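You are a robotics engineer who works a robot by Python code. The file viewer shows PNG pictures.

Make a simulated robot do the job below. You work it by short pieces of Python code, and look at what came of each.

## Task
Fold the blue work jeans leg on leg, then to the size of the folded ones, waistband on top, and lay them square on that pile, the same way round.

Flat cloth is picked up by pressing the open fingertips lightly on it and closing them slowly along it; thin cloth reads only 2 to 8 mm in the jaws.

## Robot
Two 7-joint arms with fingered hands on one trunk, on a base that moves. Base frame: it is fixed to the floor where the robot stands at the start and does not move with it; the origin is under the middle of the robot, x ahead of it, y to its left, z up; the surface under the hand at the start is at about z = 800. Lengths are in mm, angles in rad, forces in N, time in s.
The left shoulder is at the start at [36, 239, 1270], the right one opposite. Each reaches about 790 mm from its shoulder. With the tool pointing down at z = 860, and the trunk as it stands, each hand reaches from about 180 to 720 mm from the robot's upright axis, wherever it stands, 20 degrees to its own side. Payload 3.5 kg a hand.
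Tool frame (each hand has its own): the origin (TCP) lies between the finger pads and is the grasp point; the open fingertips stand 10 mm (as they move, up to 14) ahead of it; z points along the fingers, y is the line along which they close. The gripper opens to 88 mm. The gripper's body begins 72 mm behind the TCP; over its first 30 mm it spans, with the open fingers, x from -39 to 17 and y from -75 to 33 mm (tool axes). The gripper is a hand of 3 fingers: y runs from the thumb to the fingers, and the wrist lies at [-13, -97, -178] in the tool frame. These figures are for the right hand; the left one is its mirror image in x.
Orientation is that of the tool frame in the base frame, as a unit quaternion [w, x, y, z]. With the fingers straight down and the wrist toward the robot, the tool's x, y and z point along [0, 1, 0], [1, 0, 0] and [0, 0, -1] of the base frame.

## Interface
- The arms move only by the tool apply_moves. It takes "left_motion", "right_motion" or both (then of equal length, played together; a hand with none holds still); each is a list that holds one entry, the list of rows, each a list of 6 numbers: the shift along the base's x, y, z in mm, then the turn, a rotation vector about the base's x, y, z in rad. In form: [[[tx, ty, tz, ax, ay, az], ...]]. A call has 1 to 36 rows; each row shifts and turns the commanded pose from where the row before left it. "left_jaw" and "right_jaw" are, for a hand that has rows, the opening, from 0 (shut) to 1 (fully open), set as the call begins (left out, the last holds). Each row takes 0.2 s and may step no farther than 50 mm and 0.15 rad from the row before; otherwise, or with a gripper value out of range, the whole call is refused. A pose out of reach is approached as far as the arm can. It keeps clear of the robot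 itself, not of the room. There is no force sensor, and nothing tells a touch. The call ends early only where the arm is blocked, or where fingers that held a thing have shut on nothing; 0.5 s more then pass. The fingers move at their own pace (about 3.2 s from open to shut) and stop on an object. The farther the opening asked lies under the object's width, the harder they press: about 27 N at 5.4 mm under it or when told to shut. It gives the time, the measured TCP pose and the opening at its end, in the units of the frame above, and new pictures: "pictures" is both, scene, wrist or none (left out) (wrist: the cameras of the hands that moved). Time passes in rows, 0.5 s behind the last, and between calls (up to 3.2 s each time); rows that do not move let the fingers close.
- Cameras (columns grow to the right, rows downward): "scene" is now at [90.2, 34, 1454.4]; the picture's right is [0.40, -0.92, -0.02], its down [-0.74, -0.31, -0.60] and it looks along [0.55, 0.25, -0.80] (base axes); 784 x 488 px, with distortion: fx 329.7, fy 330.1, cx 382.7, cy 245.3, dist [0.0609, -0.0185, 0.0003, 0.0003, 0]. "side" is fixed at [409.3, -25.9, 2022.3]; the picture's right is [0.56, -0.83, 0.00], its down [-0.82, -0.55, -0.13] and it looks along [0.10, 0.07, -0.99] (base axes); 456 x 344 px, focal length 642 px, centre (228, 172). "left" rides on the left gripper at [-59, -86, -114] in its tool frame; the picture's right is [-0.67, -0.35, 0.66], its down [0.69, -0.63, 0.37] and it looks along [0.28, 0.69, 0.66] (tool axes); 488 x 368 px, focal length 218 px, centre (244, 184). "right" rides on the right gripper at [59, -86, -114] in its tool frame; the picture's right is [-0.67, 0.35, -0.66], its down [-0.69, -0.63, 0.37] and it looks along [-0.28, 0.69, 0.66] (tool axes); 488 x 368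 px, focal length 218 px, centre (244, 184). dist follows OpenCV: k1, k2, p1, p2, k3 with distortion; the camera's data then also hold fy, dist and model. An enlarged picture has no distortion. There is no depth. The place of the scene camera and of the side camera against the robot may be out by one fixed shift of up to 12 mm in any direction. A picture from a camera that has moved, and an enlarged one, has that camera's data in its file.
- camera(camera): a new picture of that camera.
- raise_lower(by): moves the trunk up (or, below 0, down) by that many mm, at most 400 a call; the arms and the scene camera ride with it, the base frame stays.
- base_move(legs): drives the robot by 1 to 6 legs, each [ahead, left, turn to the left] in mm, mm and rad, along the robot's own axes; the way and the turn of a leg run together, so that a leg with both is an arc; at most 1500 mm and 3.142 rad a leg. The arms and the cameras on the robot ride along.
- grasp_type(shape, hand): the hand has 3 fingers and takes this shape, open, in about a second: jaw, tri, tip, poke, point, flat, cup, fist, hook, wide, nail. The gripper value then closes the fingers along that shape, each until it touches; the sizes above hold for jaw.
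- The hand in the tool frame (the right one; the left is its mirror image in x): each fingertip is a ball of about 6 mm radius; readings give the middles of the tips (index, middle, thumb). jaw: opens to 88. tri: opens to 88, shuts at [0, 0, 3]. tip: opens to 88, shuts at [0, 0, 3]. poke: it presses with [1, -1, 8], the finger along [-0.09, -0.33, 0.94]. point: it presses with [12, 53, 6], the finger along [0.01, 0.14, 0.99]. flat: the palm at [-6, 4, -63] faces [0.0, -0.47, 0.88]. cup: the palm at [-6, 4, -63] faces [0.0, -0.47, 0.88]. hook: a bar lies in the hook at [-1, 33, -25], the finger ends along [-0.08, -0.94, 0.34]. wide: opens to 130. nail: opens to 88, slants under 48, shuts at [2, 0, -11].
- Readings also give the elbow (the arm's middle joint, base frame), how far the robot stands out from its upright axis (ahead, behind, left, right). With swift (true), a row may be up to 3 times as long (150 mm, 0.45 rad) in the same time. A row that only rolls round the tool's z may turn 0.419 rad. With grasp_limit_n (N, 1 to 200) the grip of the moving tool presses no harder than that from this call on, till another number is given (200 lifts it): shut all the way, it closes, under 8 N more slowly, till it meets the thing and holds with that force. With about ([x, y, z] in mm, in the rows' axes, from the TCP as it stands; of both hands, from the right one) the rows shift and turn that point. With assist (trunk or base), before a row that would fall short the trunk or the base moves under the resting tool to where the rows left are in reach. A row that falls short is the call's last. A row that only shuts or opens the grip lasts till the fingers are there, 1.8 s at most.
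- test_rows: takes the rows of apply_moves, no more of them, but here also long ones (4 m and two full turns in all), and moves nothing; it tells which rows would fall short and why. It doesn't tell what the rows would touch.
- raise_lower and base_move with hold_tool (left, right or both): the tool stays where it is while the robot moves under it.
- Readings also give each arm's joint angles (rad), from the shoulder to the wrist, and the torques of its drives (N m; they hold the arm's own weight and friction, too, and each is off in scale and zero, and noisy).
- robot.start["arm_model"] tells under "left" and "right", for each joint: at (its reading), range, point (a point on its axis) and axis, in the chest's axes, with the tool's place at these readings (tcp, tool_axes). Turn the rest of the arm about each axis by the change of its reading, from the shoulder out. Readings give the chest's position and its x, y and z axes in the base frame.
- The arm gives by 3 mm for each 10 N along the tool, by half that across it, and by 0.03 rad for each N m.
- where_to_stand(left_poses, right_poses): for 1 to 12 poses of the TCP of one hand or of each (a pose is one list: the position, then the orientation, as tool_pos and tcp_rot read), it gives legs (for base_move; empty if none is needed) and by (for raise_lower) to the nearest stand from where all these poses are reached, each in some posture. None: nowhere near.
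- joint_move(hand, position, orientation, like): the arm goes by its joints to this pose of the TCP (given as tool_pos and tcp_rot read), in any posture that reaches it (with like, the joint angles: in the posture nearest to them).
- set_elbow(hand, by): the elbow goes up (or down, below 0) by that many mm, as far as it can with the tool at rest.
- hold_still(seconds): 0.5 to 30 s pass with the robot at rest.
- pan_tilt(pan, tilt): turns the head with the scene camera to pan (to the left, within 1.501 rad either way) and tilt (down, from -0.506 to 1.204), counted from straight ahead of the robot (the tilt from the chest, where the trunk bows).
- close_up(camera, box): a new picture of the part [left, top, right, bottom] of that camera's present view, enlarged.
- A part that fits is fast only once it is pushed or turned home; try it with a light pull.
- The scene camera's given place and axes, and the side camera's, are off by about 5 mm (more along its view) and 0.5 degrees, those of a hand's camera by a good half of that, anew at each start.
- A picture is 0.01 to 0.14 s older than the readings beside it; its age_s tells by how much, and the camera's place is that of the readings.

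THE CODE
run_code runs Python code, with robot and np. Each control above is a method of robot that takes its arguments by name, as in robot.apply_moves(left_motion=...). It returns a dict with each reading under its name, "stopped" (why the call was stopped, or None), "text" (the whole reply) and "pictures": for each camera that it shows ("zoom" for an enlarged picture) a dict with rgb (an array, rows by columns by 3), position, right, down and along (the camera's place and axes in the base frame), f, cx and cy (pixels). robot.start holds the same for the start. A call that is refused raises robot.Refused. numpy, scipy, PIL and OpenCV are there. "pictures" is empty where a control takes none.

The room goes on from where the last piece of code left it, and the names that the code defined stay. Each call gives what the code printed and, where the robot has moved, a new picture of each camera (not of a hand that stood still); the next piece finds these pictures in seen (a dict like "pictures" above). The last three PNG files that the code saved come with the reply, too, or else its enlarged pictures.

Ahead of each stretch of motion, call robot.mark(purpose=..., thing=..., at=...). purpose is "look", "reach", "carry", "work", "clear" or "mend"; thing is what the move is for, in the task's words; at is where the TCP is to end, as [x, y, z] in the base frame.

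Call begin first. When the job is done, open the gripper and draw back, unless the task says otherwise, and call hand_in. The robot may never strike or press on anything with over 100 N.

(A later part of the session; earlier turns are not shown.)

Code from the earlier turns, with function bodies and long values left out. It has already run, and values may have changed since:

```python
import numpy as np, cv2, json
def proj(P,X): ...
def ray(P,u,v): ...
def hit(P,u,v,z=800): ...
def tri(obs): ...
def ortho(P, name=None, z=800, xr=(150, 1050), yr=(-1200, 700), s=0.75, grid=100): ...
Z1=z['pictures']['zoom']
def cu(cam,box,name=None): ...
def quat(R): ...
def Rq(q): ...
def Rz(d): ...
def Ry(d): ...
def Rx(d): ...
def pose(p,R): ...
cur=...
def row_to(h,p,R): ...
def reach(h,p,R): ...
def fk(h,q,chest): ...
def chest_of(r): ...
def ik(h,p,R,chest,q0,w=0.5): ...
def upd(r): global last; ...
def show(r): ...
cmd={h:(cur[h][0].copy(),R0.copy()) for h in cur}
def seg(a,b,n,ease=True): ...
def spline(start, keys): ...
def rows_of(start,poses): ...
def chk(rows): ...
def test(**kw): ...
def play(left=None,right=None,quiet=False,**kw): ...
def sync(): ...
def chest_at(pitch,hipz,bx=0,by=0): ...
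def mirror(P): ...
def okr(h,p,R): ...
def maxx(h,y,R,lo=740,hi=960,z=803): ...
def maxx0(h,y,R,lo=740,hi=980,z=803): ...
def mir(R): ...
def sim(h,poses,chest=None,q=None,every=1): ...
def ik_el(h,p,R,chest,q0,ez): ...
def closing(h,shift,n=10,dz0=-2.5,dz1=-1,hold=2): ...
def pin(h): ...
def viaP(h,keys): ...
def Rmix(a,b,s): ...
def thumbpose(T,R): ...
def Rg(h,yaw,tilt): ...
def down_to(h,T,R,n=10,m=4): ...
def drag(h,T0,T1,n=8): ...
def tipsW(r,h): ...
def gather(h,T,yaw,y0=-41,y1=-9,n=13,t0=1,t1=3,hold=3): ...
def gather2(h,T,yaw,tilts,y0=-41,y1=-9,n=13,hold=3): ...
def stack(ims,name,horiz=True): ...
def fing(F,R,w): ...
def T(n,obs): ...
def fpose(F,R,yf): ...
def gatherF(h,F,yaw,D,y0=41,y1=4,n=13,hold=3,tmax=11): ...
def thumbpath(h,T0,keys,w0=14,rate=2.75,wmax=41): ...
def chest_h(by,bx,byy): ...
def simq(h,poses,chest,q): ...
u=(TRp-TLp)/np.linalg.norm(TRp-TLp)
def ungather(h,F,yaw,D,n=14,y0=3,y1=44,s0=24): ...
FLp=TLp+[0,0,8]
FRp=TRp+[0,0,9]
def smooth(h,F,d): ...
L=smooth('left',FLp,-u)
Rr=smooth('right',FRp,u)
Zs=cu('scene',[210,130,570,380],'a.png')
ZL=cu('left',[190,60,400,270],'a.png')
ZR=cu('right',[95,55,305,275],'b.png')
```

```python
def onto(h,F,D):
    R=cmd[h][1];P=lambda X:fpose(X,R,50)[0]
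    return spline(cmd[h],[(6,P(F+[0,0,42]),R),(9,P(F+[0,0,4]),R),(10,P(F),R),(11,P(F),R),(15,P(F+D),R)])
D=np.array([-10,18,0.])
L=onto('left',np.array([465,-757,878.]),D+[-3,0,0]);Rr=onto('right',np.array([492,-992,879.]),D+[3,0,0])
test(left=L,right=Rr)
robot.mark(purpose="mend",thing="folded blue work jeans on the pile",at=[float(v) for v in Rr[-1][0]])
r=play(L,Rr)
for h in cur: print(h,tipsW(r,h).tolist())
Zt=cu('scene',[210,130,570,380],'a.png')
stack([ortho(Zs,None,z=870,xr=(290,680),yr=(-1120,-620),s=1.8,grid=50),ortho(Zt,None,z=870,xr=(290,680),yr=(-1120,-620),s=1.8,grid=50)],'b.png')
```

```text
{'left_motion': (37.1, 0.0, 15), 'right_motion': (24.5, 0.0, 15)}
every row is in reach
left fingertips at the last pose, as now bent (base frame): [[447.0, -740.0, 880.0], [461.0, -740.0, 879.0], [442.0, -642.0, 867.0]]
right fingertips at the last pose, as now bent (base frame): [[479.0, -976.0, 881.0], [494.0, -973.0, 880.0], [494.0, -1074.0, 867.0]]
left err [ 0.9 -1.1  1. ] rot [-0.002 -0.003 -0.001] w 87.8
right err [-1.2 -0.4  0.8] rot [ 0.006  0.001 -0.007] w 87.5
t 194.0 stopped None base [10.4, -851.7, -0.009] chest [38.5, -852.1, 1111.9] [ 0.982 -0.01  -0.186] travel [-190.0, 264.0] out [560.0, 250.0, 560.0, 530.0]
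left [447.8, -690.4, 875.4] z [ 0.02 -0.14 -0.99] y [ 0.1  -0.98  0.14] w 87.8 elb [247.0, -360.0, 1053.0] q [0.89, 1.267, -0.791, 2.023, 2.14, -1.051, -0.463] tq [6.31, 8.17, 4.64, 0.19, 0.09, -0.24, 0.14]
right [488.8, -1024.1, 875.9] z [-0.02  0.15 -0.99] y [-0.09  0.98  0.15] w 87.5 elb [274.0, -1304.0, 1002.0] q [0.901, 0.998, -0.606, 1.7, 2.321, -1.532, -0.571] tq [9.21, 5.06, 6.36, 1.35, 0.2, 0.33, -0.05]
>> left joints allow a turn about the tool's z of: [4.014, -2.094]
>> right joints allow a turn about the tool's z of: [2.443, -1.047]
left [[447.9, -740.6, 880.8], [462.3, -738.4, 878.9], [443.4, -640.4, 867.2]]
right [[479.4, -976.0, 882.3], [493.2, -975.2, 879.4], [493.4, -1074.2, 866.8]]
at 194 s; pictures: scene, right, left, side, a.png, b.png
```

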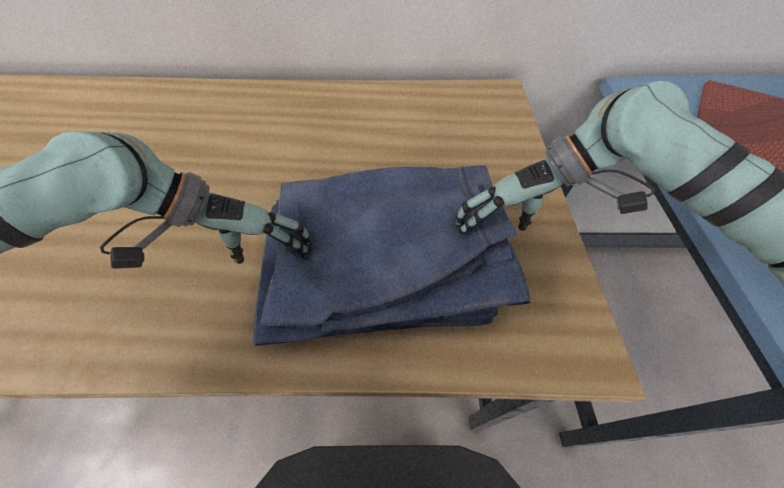

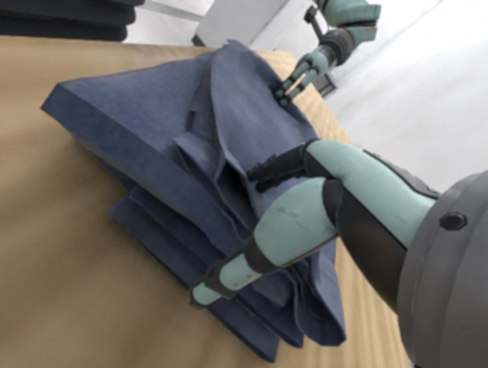

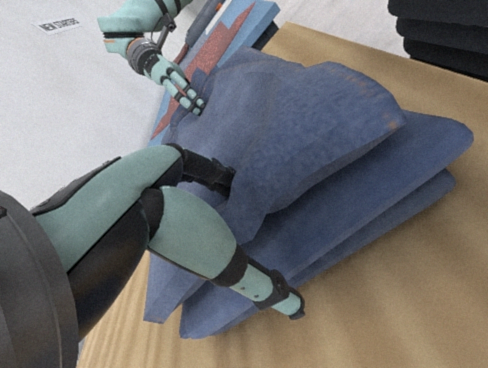

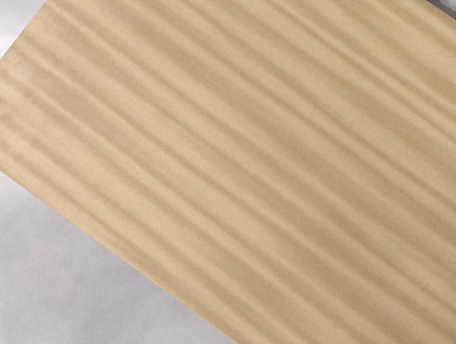

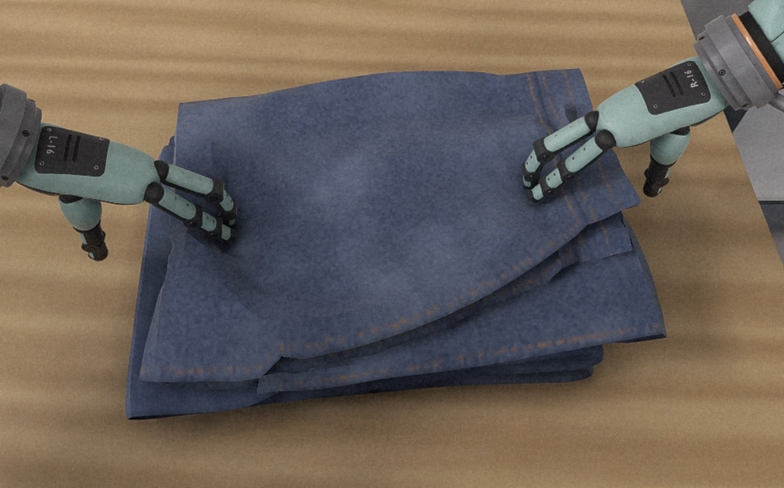

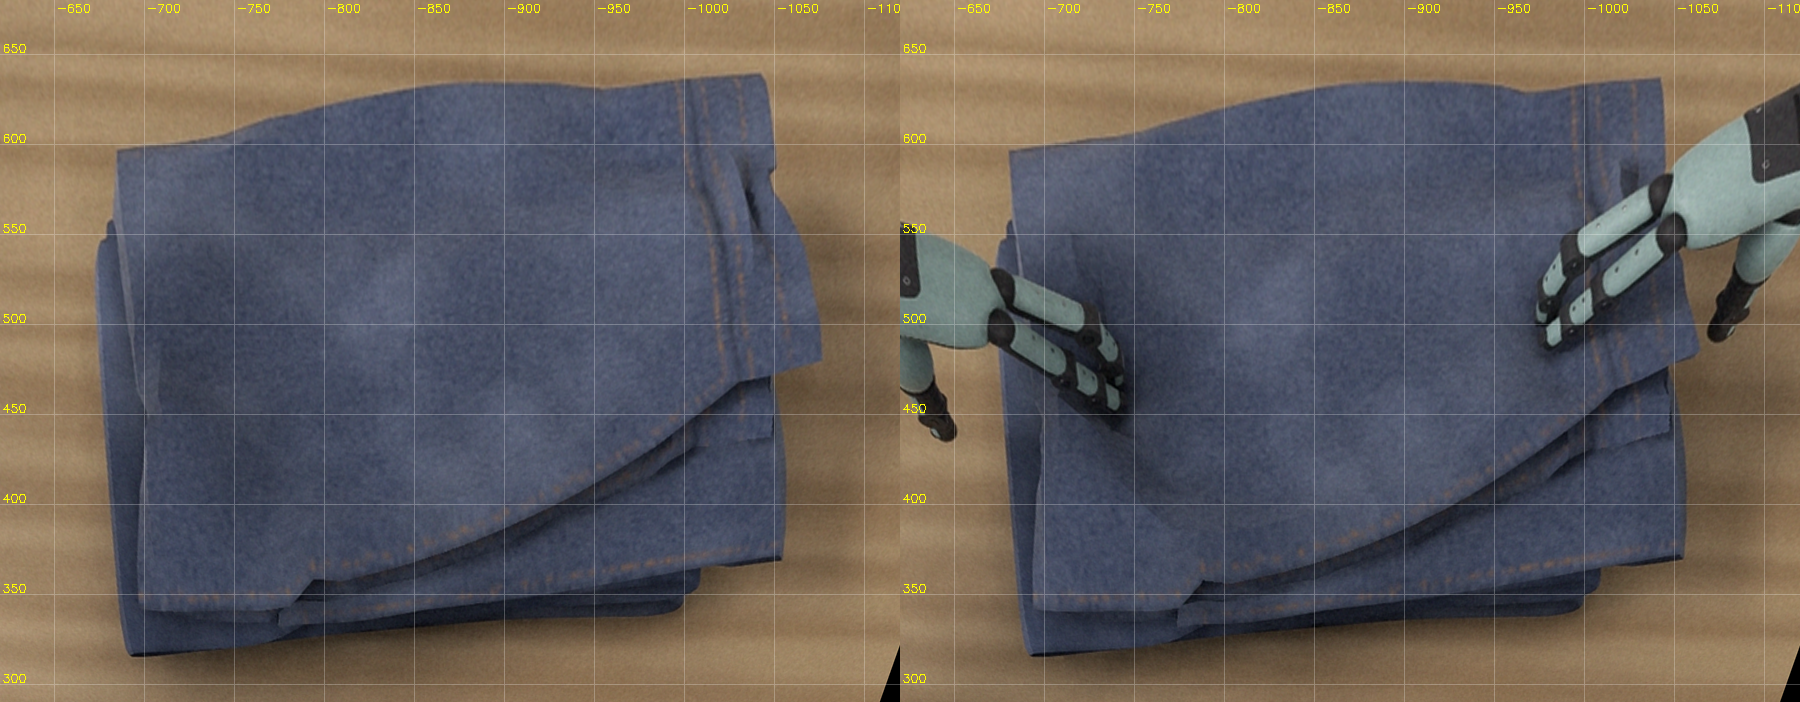

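```python
def nudge(h,dz,D,n=4):
    p,R=cmd[h];return [(p+[0,0,dz/2],R),(p+[0,0,dz],R)]+seg((p+[0,0,dz],R),(p+[0,0,dz]+D,R),n,False)
L=nudge('left',-6,np.array([-6,11,0.]));Rr=nudge('right',-6,np.array([-4,11,0.]))
robot.mark(purpose="mend",thing="folded blue work jeans on the pile",at=[float(v) for v in Rr[-1][0]])
r=play(L,Rr)
for h in cur: print(h,tipsW(r,h).tolist())
Zu=cu('scene',[210,130,570,380],'a.png')
stack([ortho(Zt,None,z=870,xr=(290,680),yr=(-1120,-620),s=1.8,grid=50),ortho(Zu,None,z=870,xr=(290,680),yr=(-1120,-620),s=1.8,grid=50)],'b.png')
```

```text
left err [ 0.4 -2.3  1.9] rot [-0.006 -0.003 -0.001] w 86.1
right err [-0.7 -1.5  2. ] rot [ 0.01   0.004 -0.007] w 87.5
t 195.7 stopped None base [10.4, -851.7, -0.009] chest [38.4, -852.9, 1111.9] [ 0.982 -0.01  -0.186] travel [-190.0, 264.0] out [560.0, 250.0, 570.0, 520.0]
left [441.3, -680.6, 870.3] z [ 0.02 -0.15 -0.99] y [ 0.1  -0.98  0.15] w 86.1 elb [236.0, -354.0, 1054.0] q [0.843, 1.297, -0.771, 2.033, 2.159, -1.038, -0.51] tq [5.41, 9.76, 4.15, 0.01, -0.19, -0.99, 0.11]
right [485.3, -1014.2, 871.1] z [-0.02  0.16 -0.99] y [-0.09  0.98  0.16] w 87.5 elb [275.0, -1301.0, 997.0] q [0.895, 0.979, -0.613, 1.717, 2.292, -1.508, -0.56] tq [8.4, 4.24, 4.52, 1.65, 0.15, -0.07, -0.05]
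>> left joints allow a turn about the tool's z of: [4.014, -2.094]
>> right joints allow a turn about the tool's z of: [2.443, -1.222]
left [[441.4, -730.8, 875.9], [455.8, -728.6, 874.0], [436.9, -630.7, 861.9]]
right [[475.9, -966.1, 877.7], [489.7, -965.3, 875.8], [489.9, -1064.2, 861.8]]
at 196 s; pictures: scene, right, left, side, a.png, b.png
```

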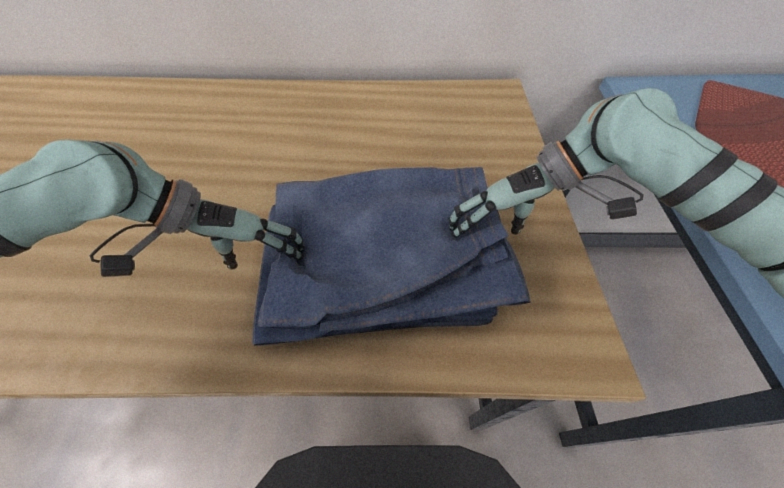

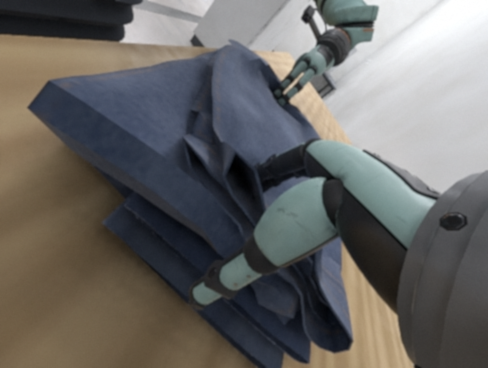

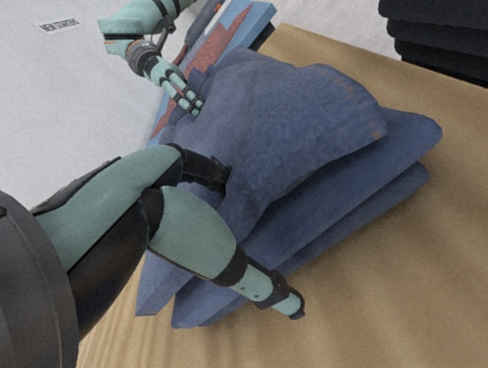

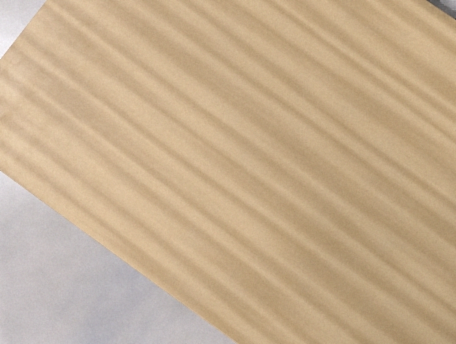

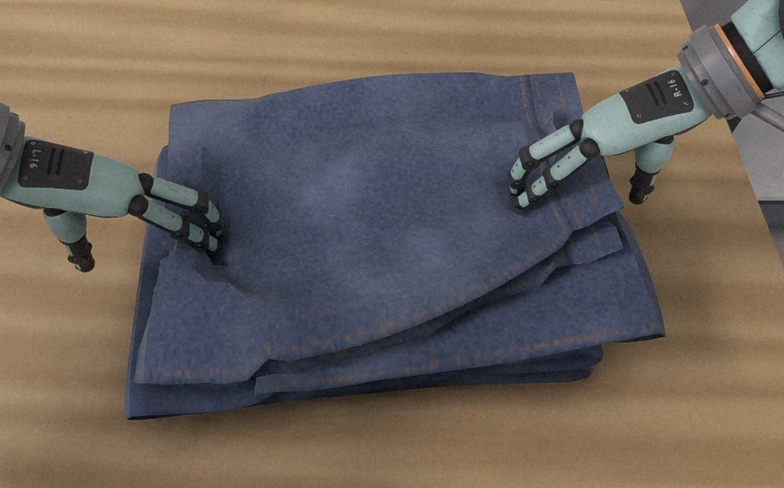

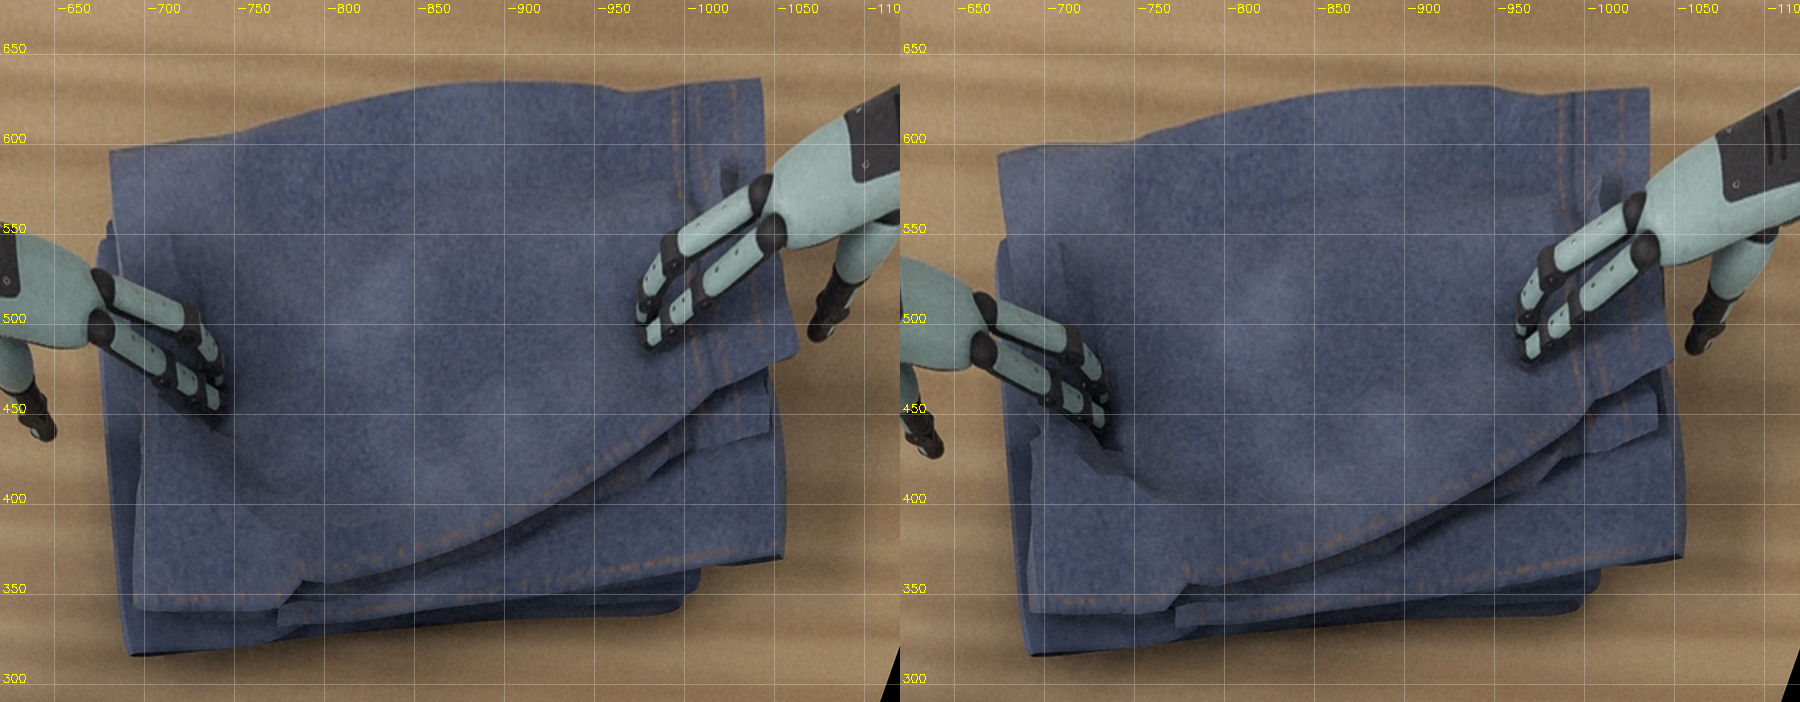

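```python
def away(h,d):
    p,R=cmd[h];return spline(cmd[h],[(3,p+[0,0,45],R),(10,p+d*80+[-25,0,135],R)])
L=away('left',-u);Rr=away('right',u)
test(left=L,right=Rr)
robot.mark(purpose="clear",thing="folded blue work jeans on the pile",at=[float(v) for v in Rr[-1][0]])
r=play(L,Rr)
Zv=cu('scene',[210,130,570,380],'a.png')
ZL=cu('left',[190,50,420,290]);ZR=cu('right',[80,45,310,285]);stack([ZL['rgb'],ZR['rgb']],'c.png')
stack([ortho(Zv,None,z=875,xr=(290,680),yr=(-1120,-620),s=1.8,grid=50),ortho(Z1,None,z=848,xr=(290,680),yr=(-1120,-620),s=1.8,grid=50)],'b.png')
```

```text
{'left_motion': (23.4, 0.0, 10), 'right_motion': (22.1, 0.0, 10)}
every row is in reach
left fingertips at the last pose, as now bent (base frame): [[405.0, -650.0, 1009.0], [419.0, -649.0, 1008.0], [400.0, -551.0, 996.0]]
right fingertips at the last pose, as now bent (base frame): [[461.0, -1044.0, 1010.0], [475.0, -1043.0, 1009.0], [476.0, -1142.0, 996.0]]
left err [ 0.9 -0.9  0.8] rot [ 0.    -0.005 -0.003] w 87.1
right err [-1.   0.1  0.1] rot [ 0.006  0.003 -0.005] w 86.5
t 198.3 stopped None base [10.4, -851.7, -0.009] chest [37.6, -852.1, 1111.9] [ 0.983 -0.01  -0.185] travel [-190.0, 264.0] out [550.0, 250.0, 600.0, 560.0]
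left [406.0, -599.9, 1004.2] z [ 0.02 -0.14 -0.99] y [ 0.1  -0.99  0.14] w 87.1 elb [159.0, -325.0, 1169.0] q [0.784, 1.751, -0.49, 2.089, 2.756, -1.22, -0.668] tq [4.85, 9.6, 5.49, -1.6, 0.28, 0.31, 0.11]
right [470.9, -1091.9, 1004.2] z [-0.02  0.15 -0.99] y [-0.09  0.98  0.15] w 86.5 elb [251.0, -1345.0, 1085.0] q [1.025, 1.283, -0.504, 1.731, 2.712, -1.735, -0.466] tq [9.84, 6.25, 7.53, -0.05, 0.33, 0.35, 0.02]
>> left joints allow a turn about the tool's z of: [0.349, -1.222]
>> right joints allow a turn about the tool's z of: [2.618, -0.175]
at 198 s; pictures: scene, right, left, side, a.png, c.png, b.png
```

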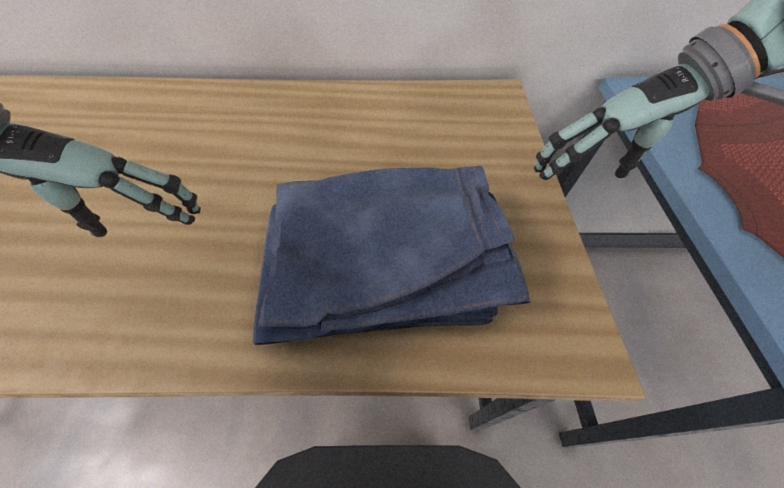

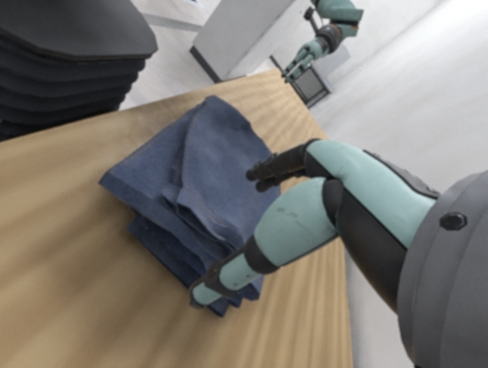

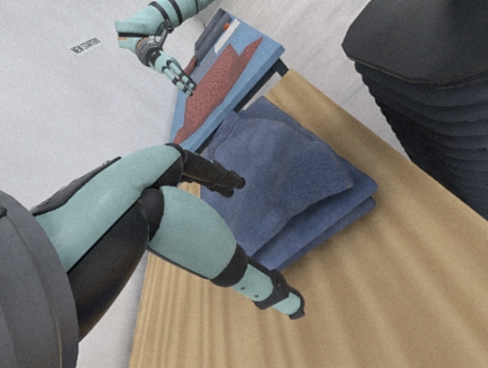

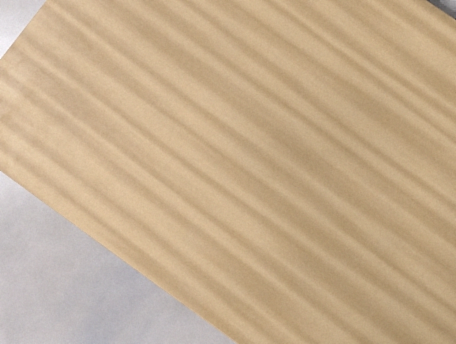

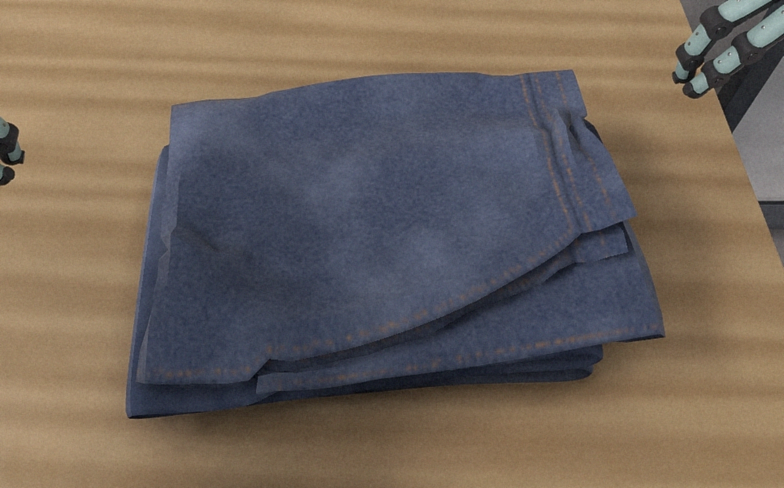

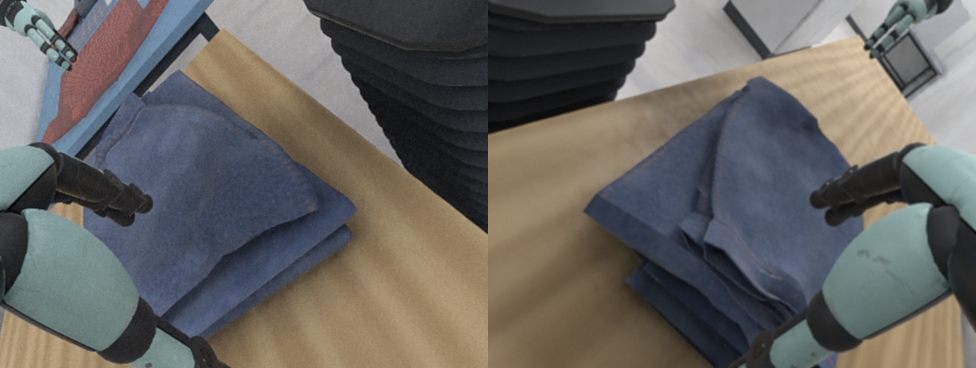

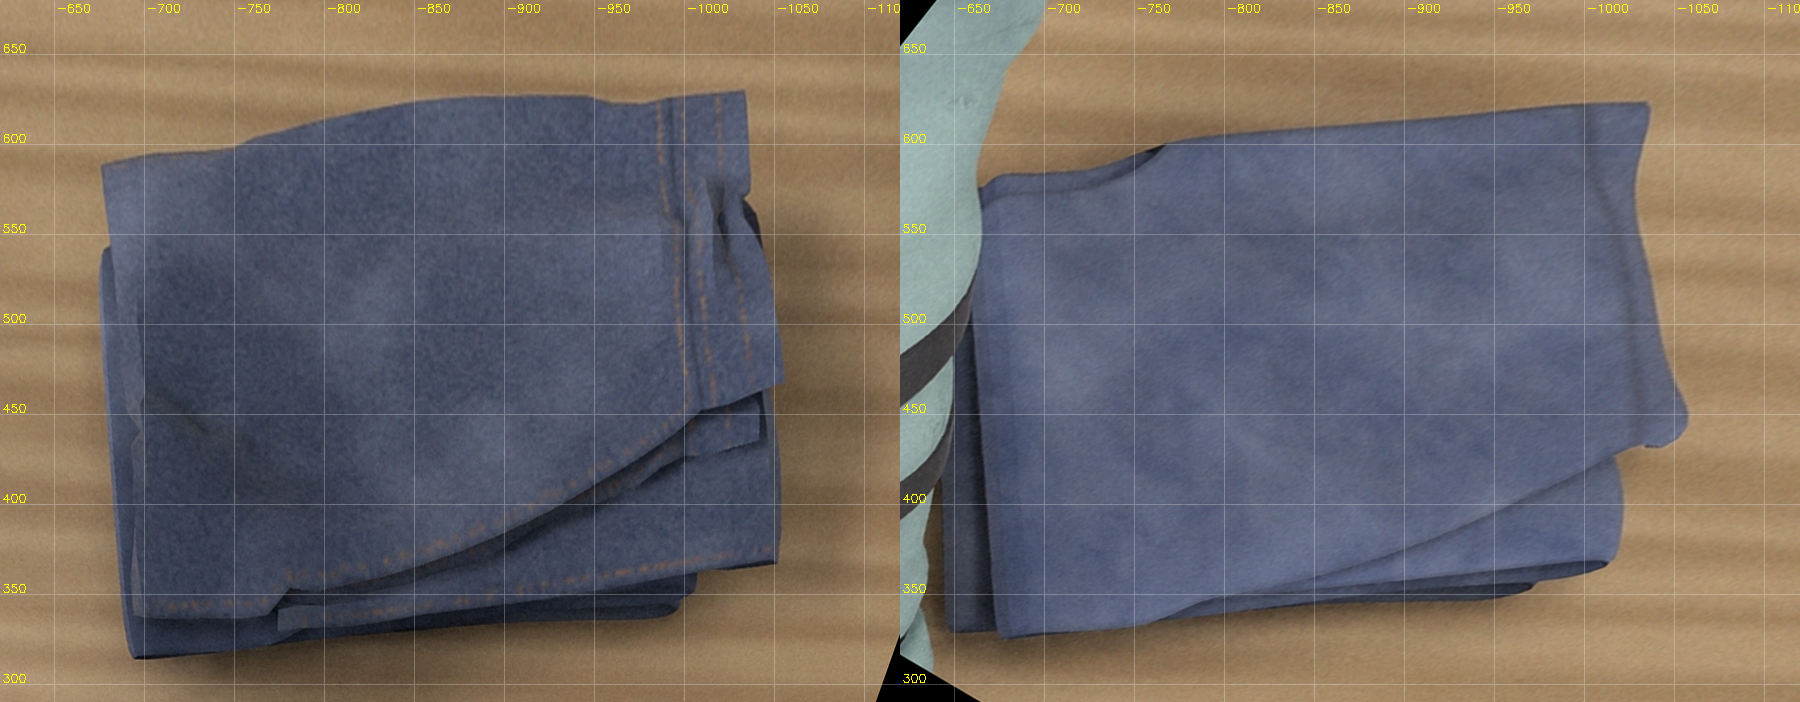

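```python
from PIL import Image
r1 = robot.camera(camera="scene")
r2 = robot.camera(camera="side")
a = r1["pictures"]["scene"]["rgb"]; b = r2["pictures"]["side"]["rgb"]
Image.fromarray(np.asarray(a).astype(np.uint8)).resize((1568,976), Image.LANCZOS).save("final_scene.png")
Image.fromarray(np.asarray(b).astype(np.uint8)).resize((1368,1032), Image.LANCZOS).save("final_side.png")
print(r1["text"][:1500])
```

```text
taken
at 198 s; pictures: final_scene.png, final_side.png
```

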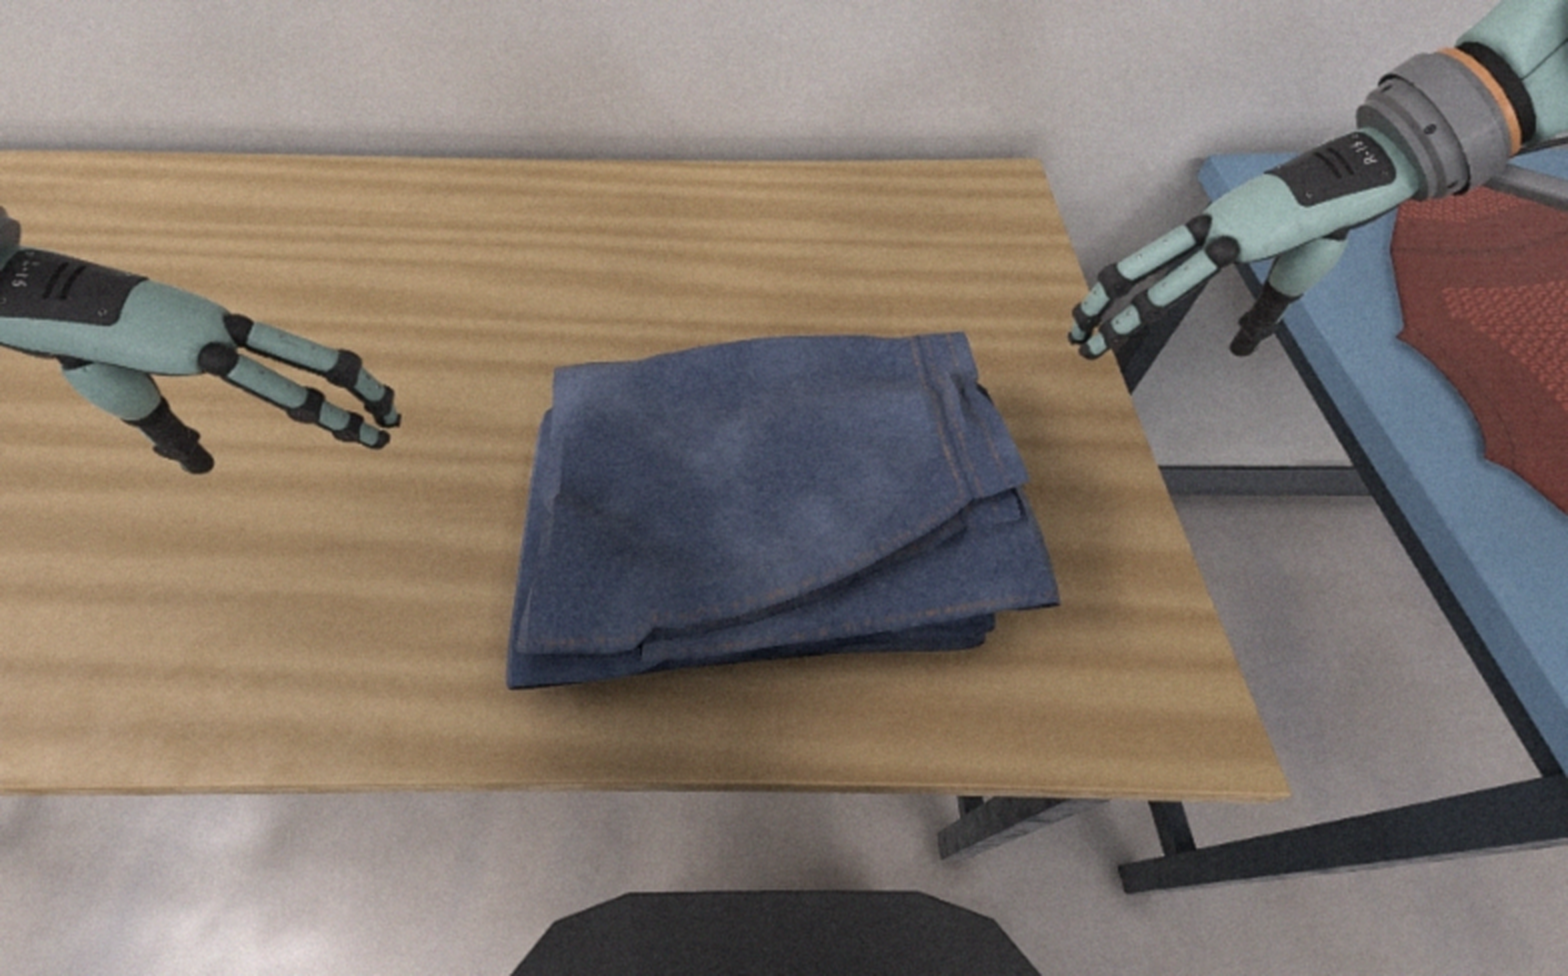

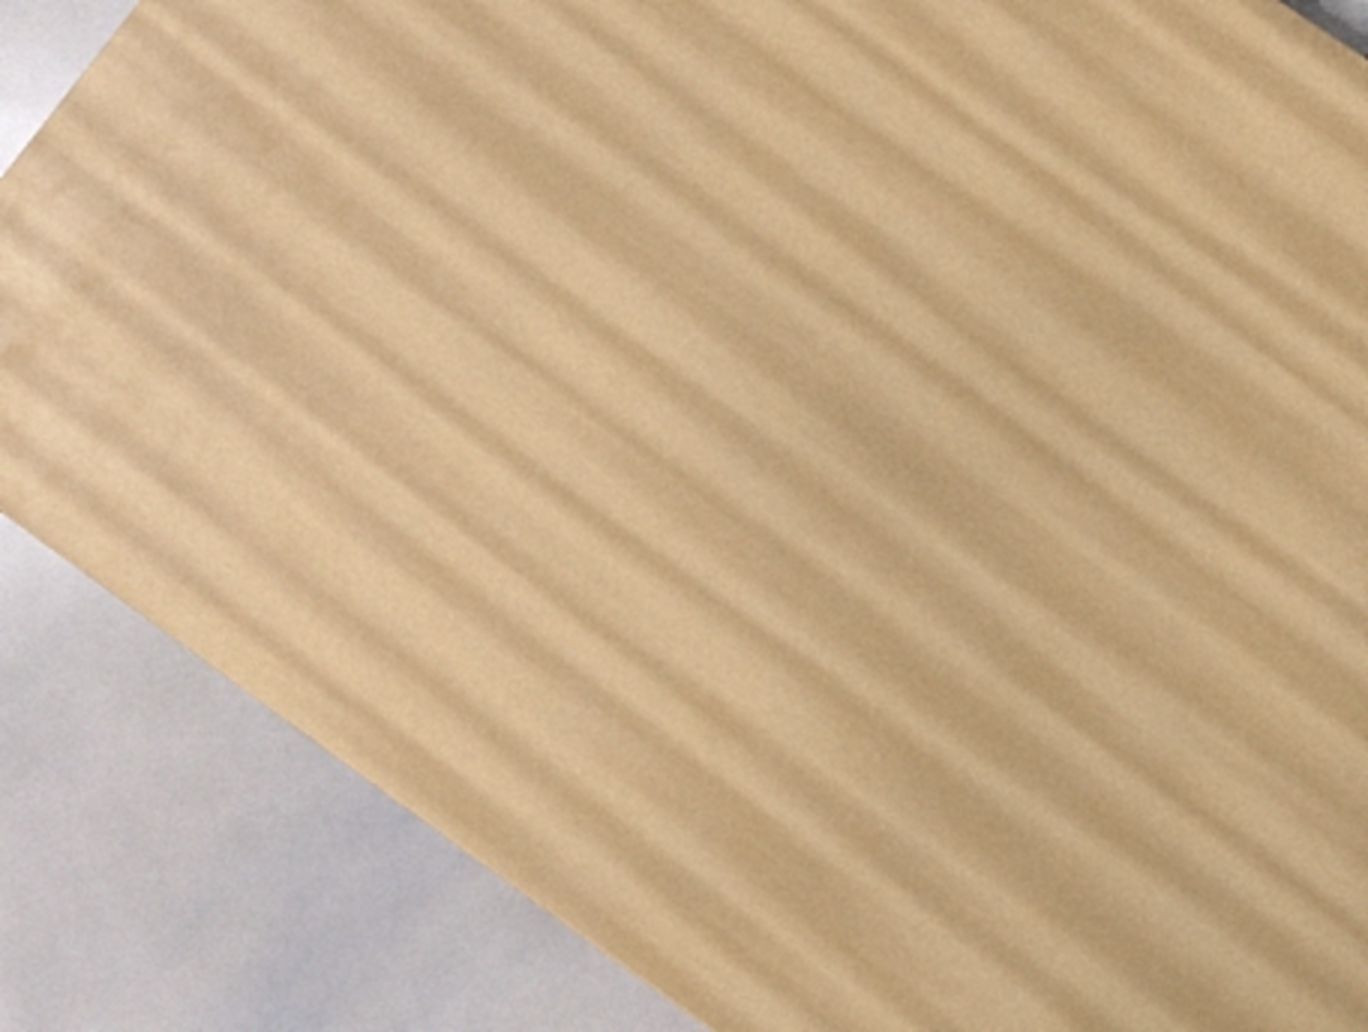

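Request:
hand_in()

```text
Handed in.
```

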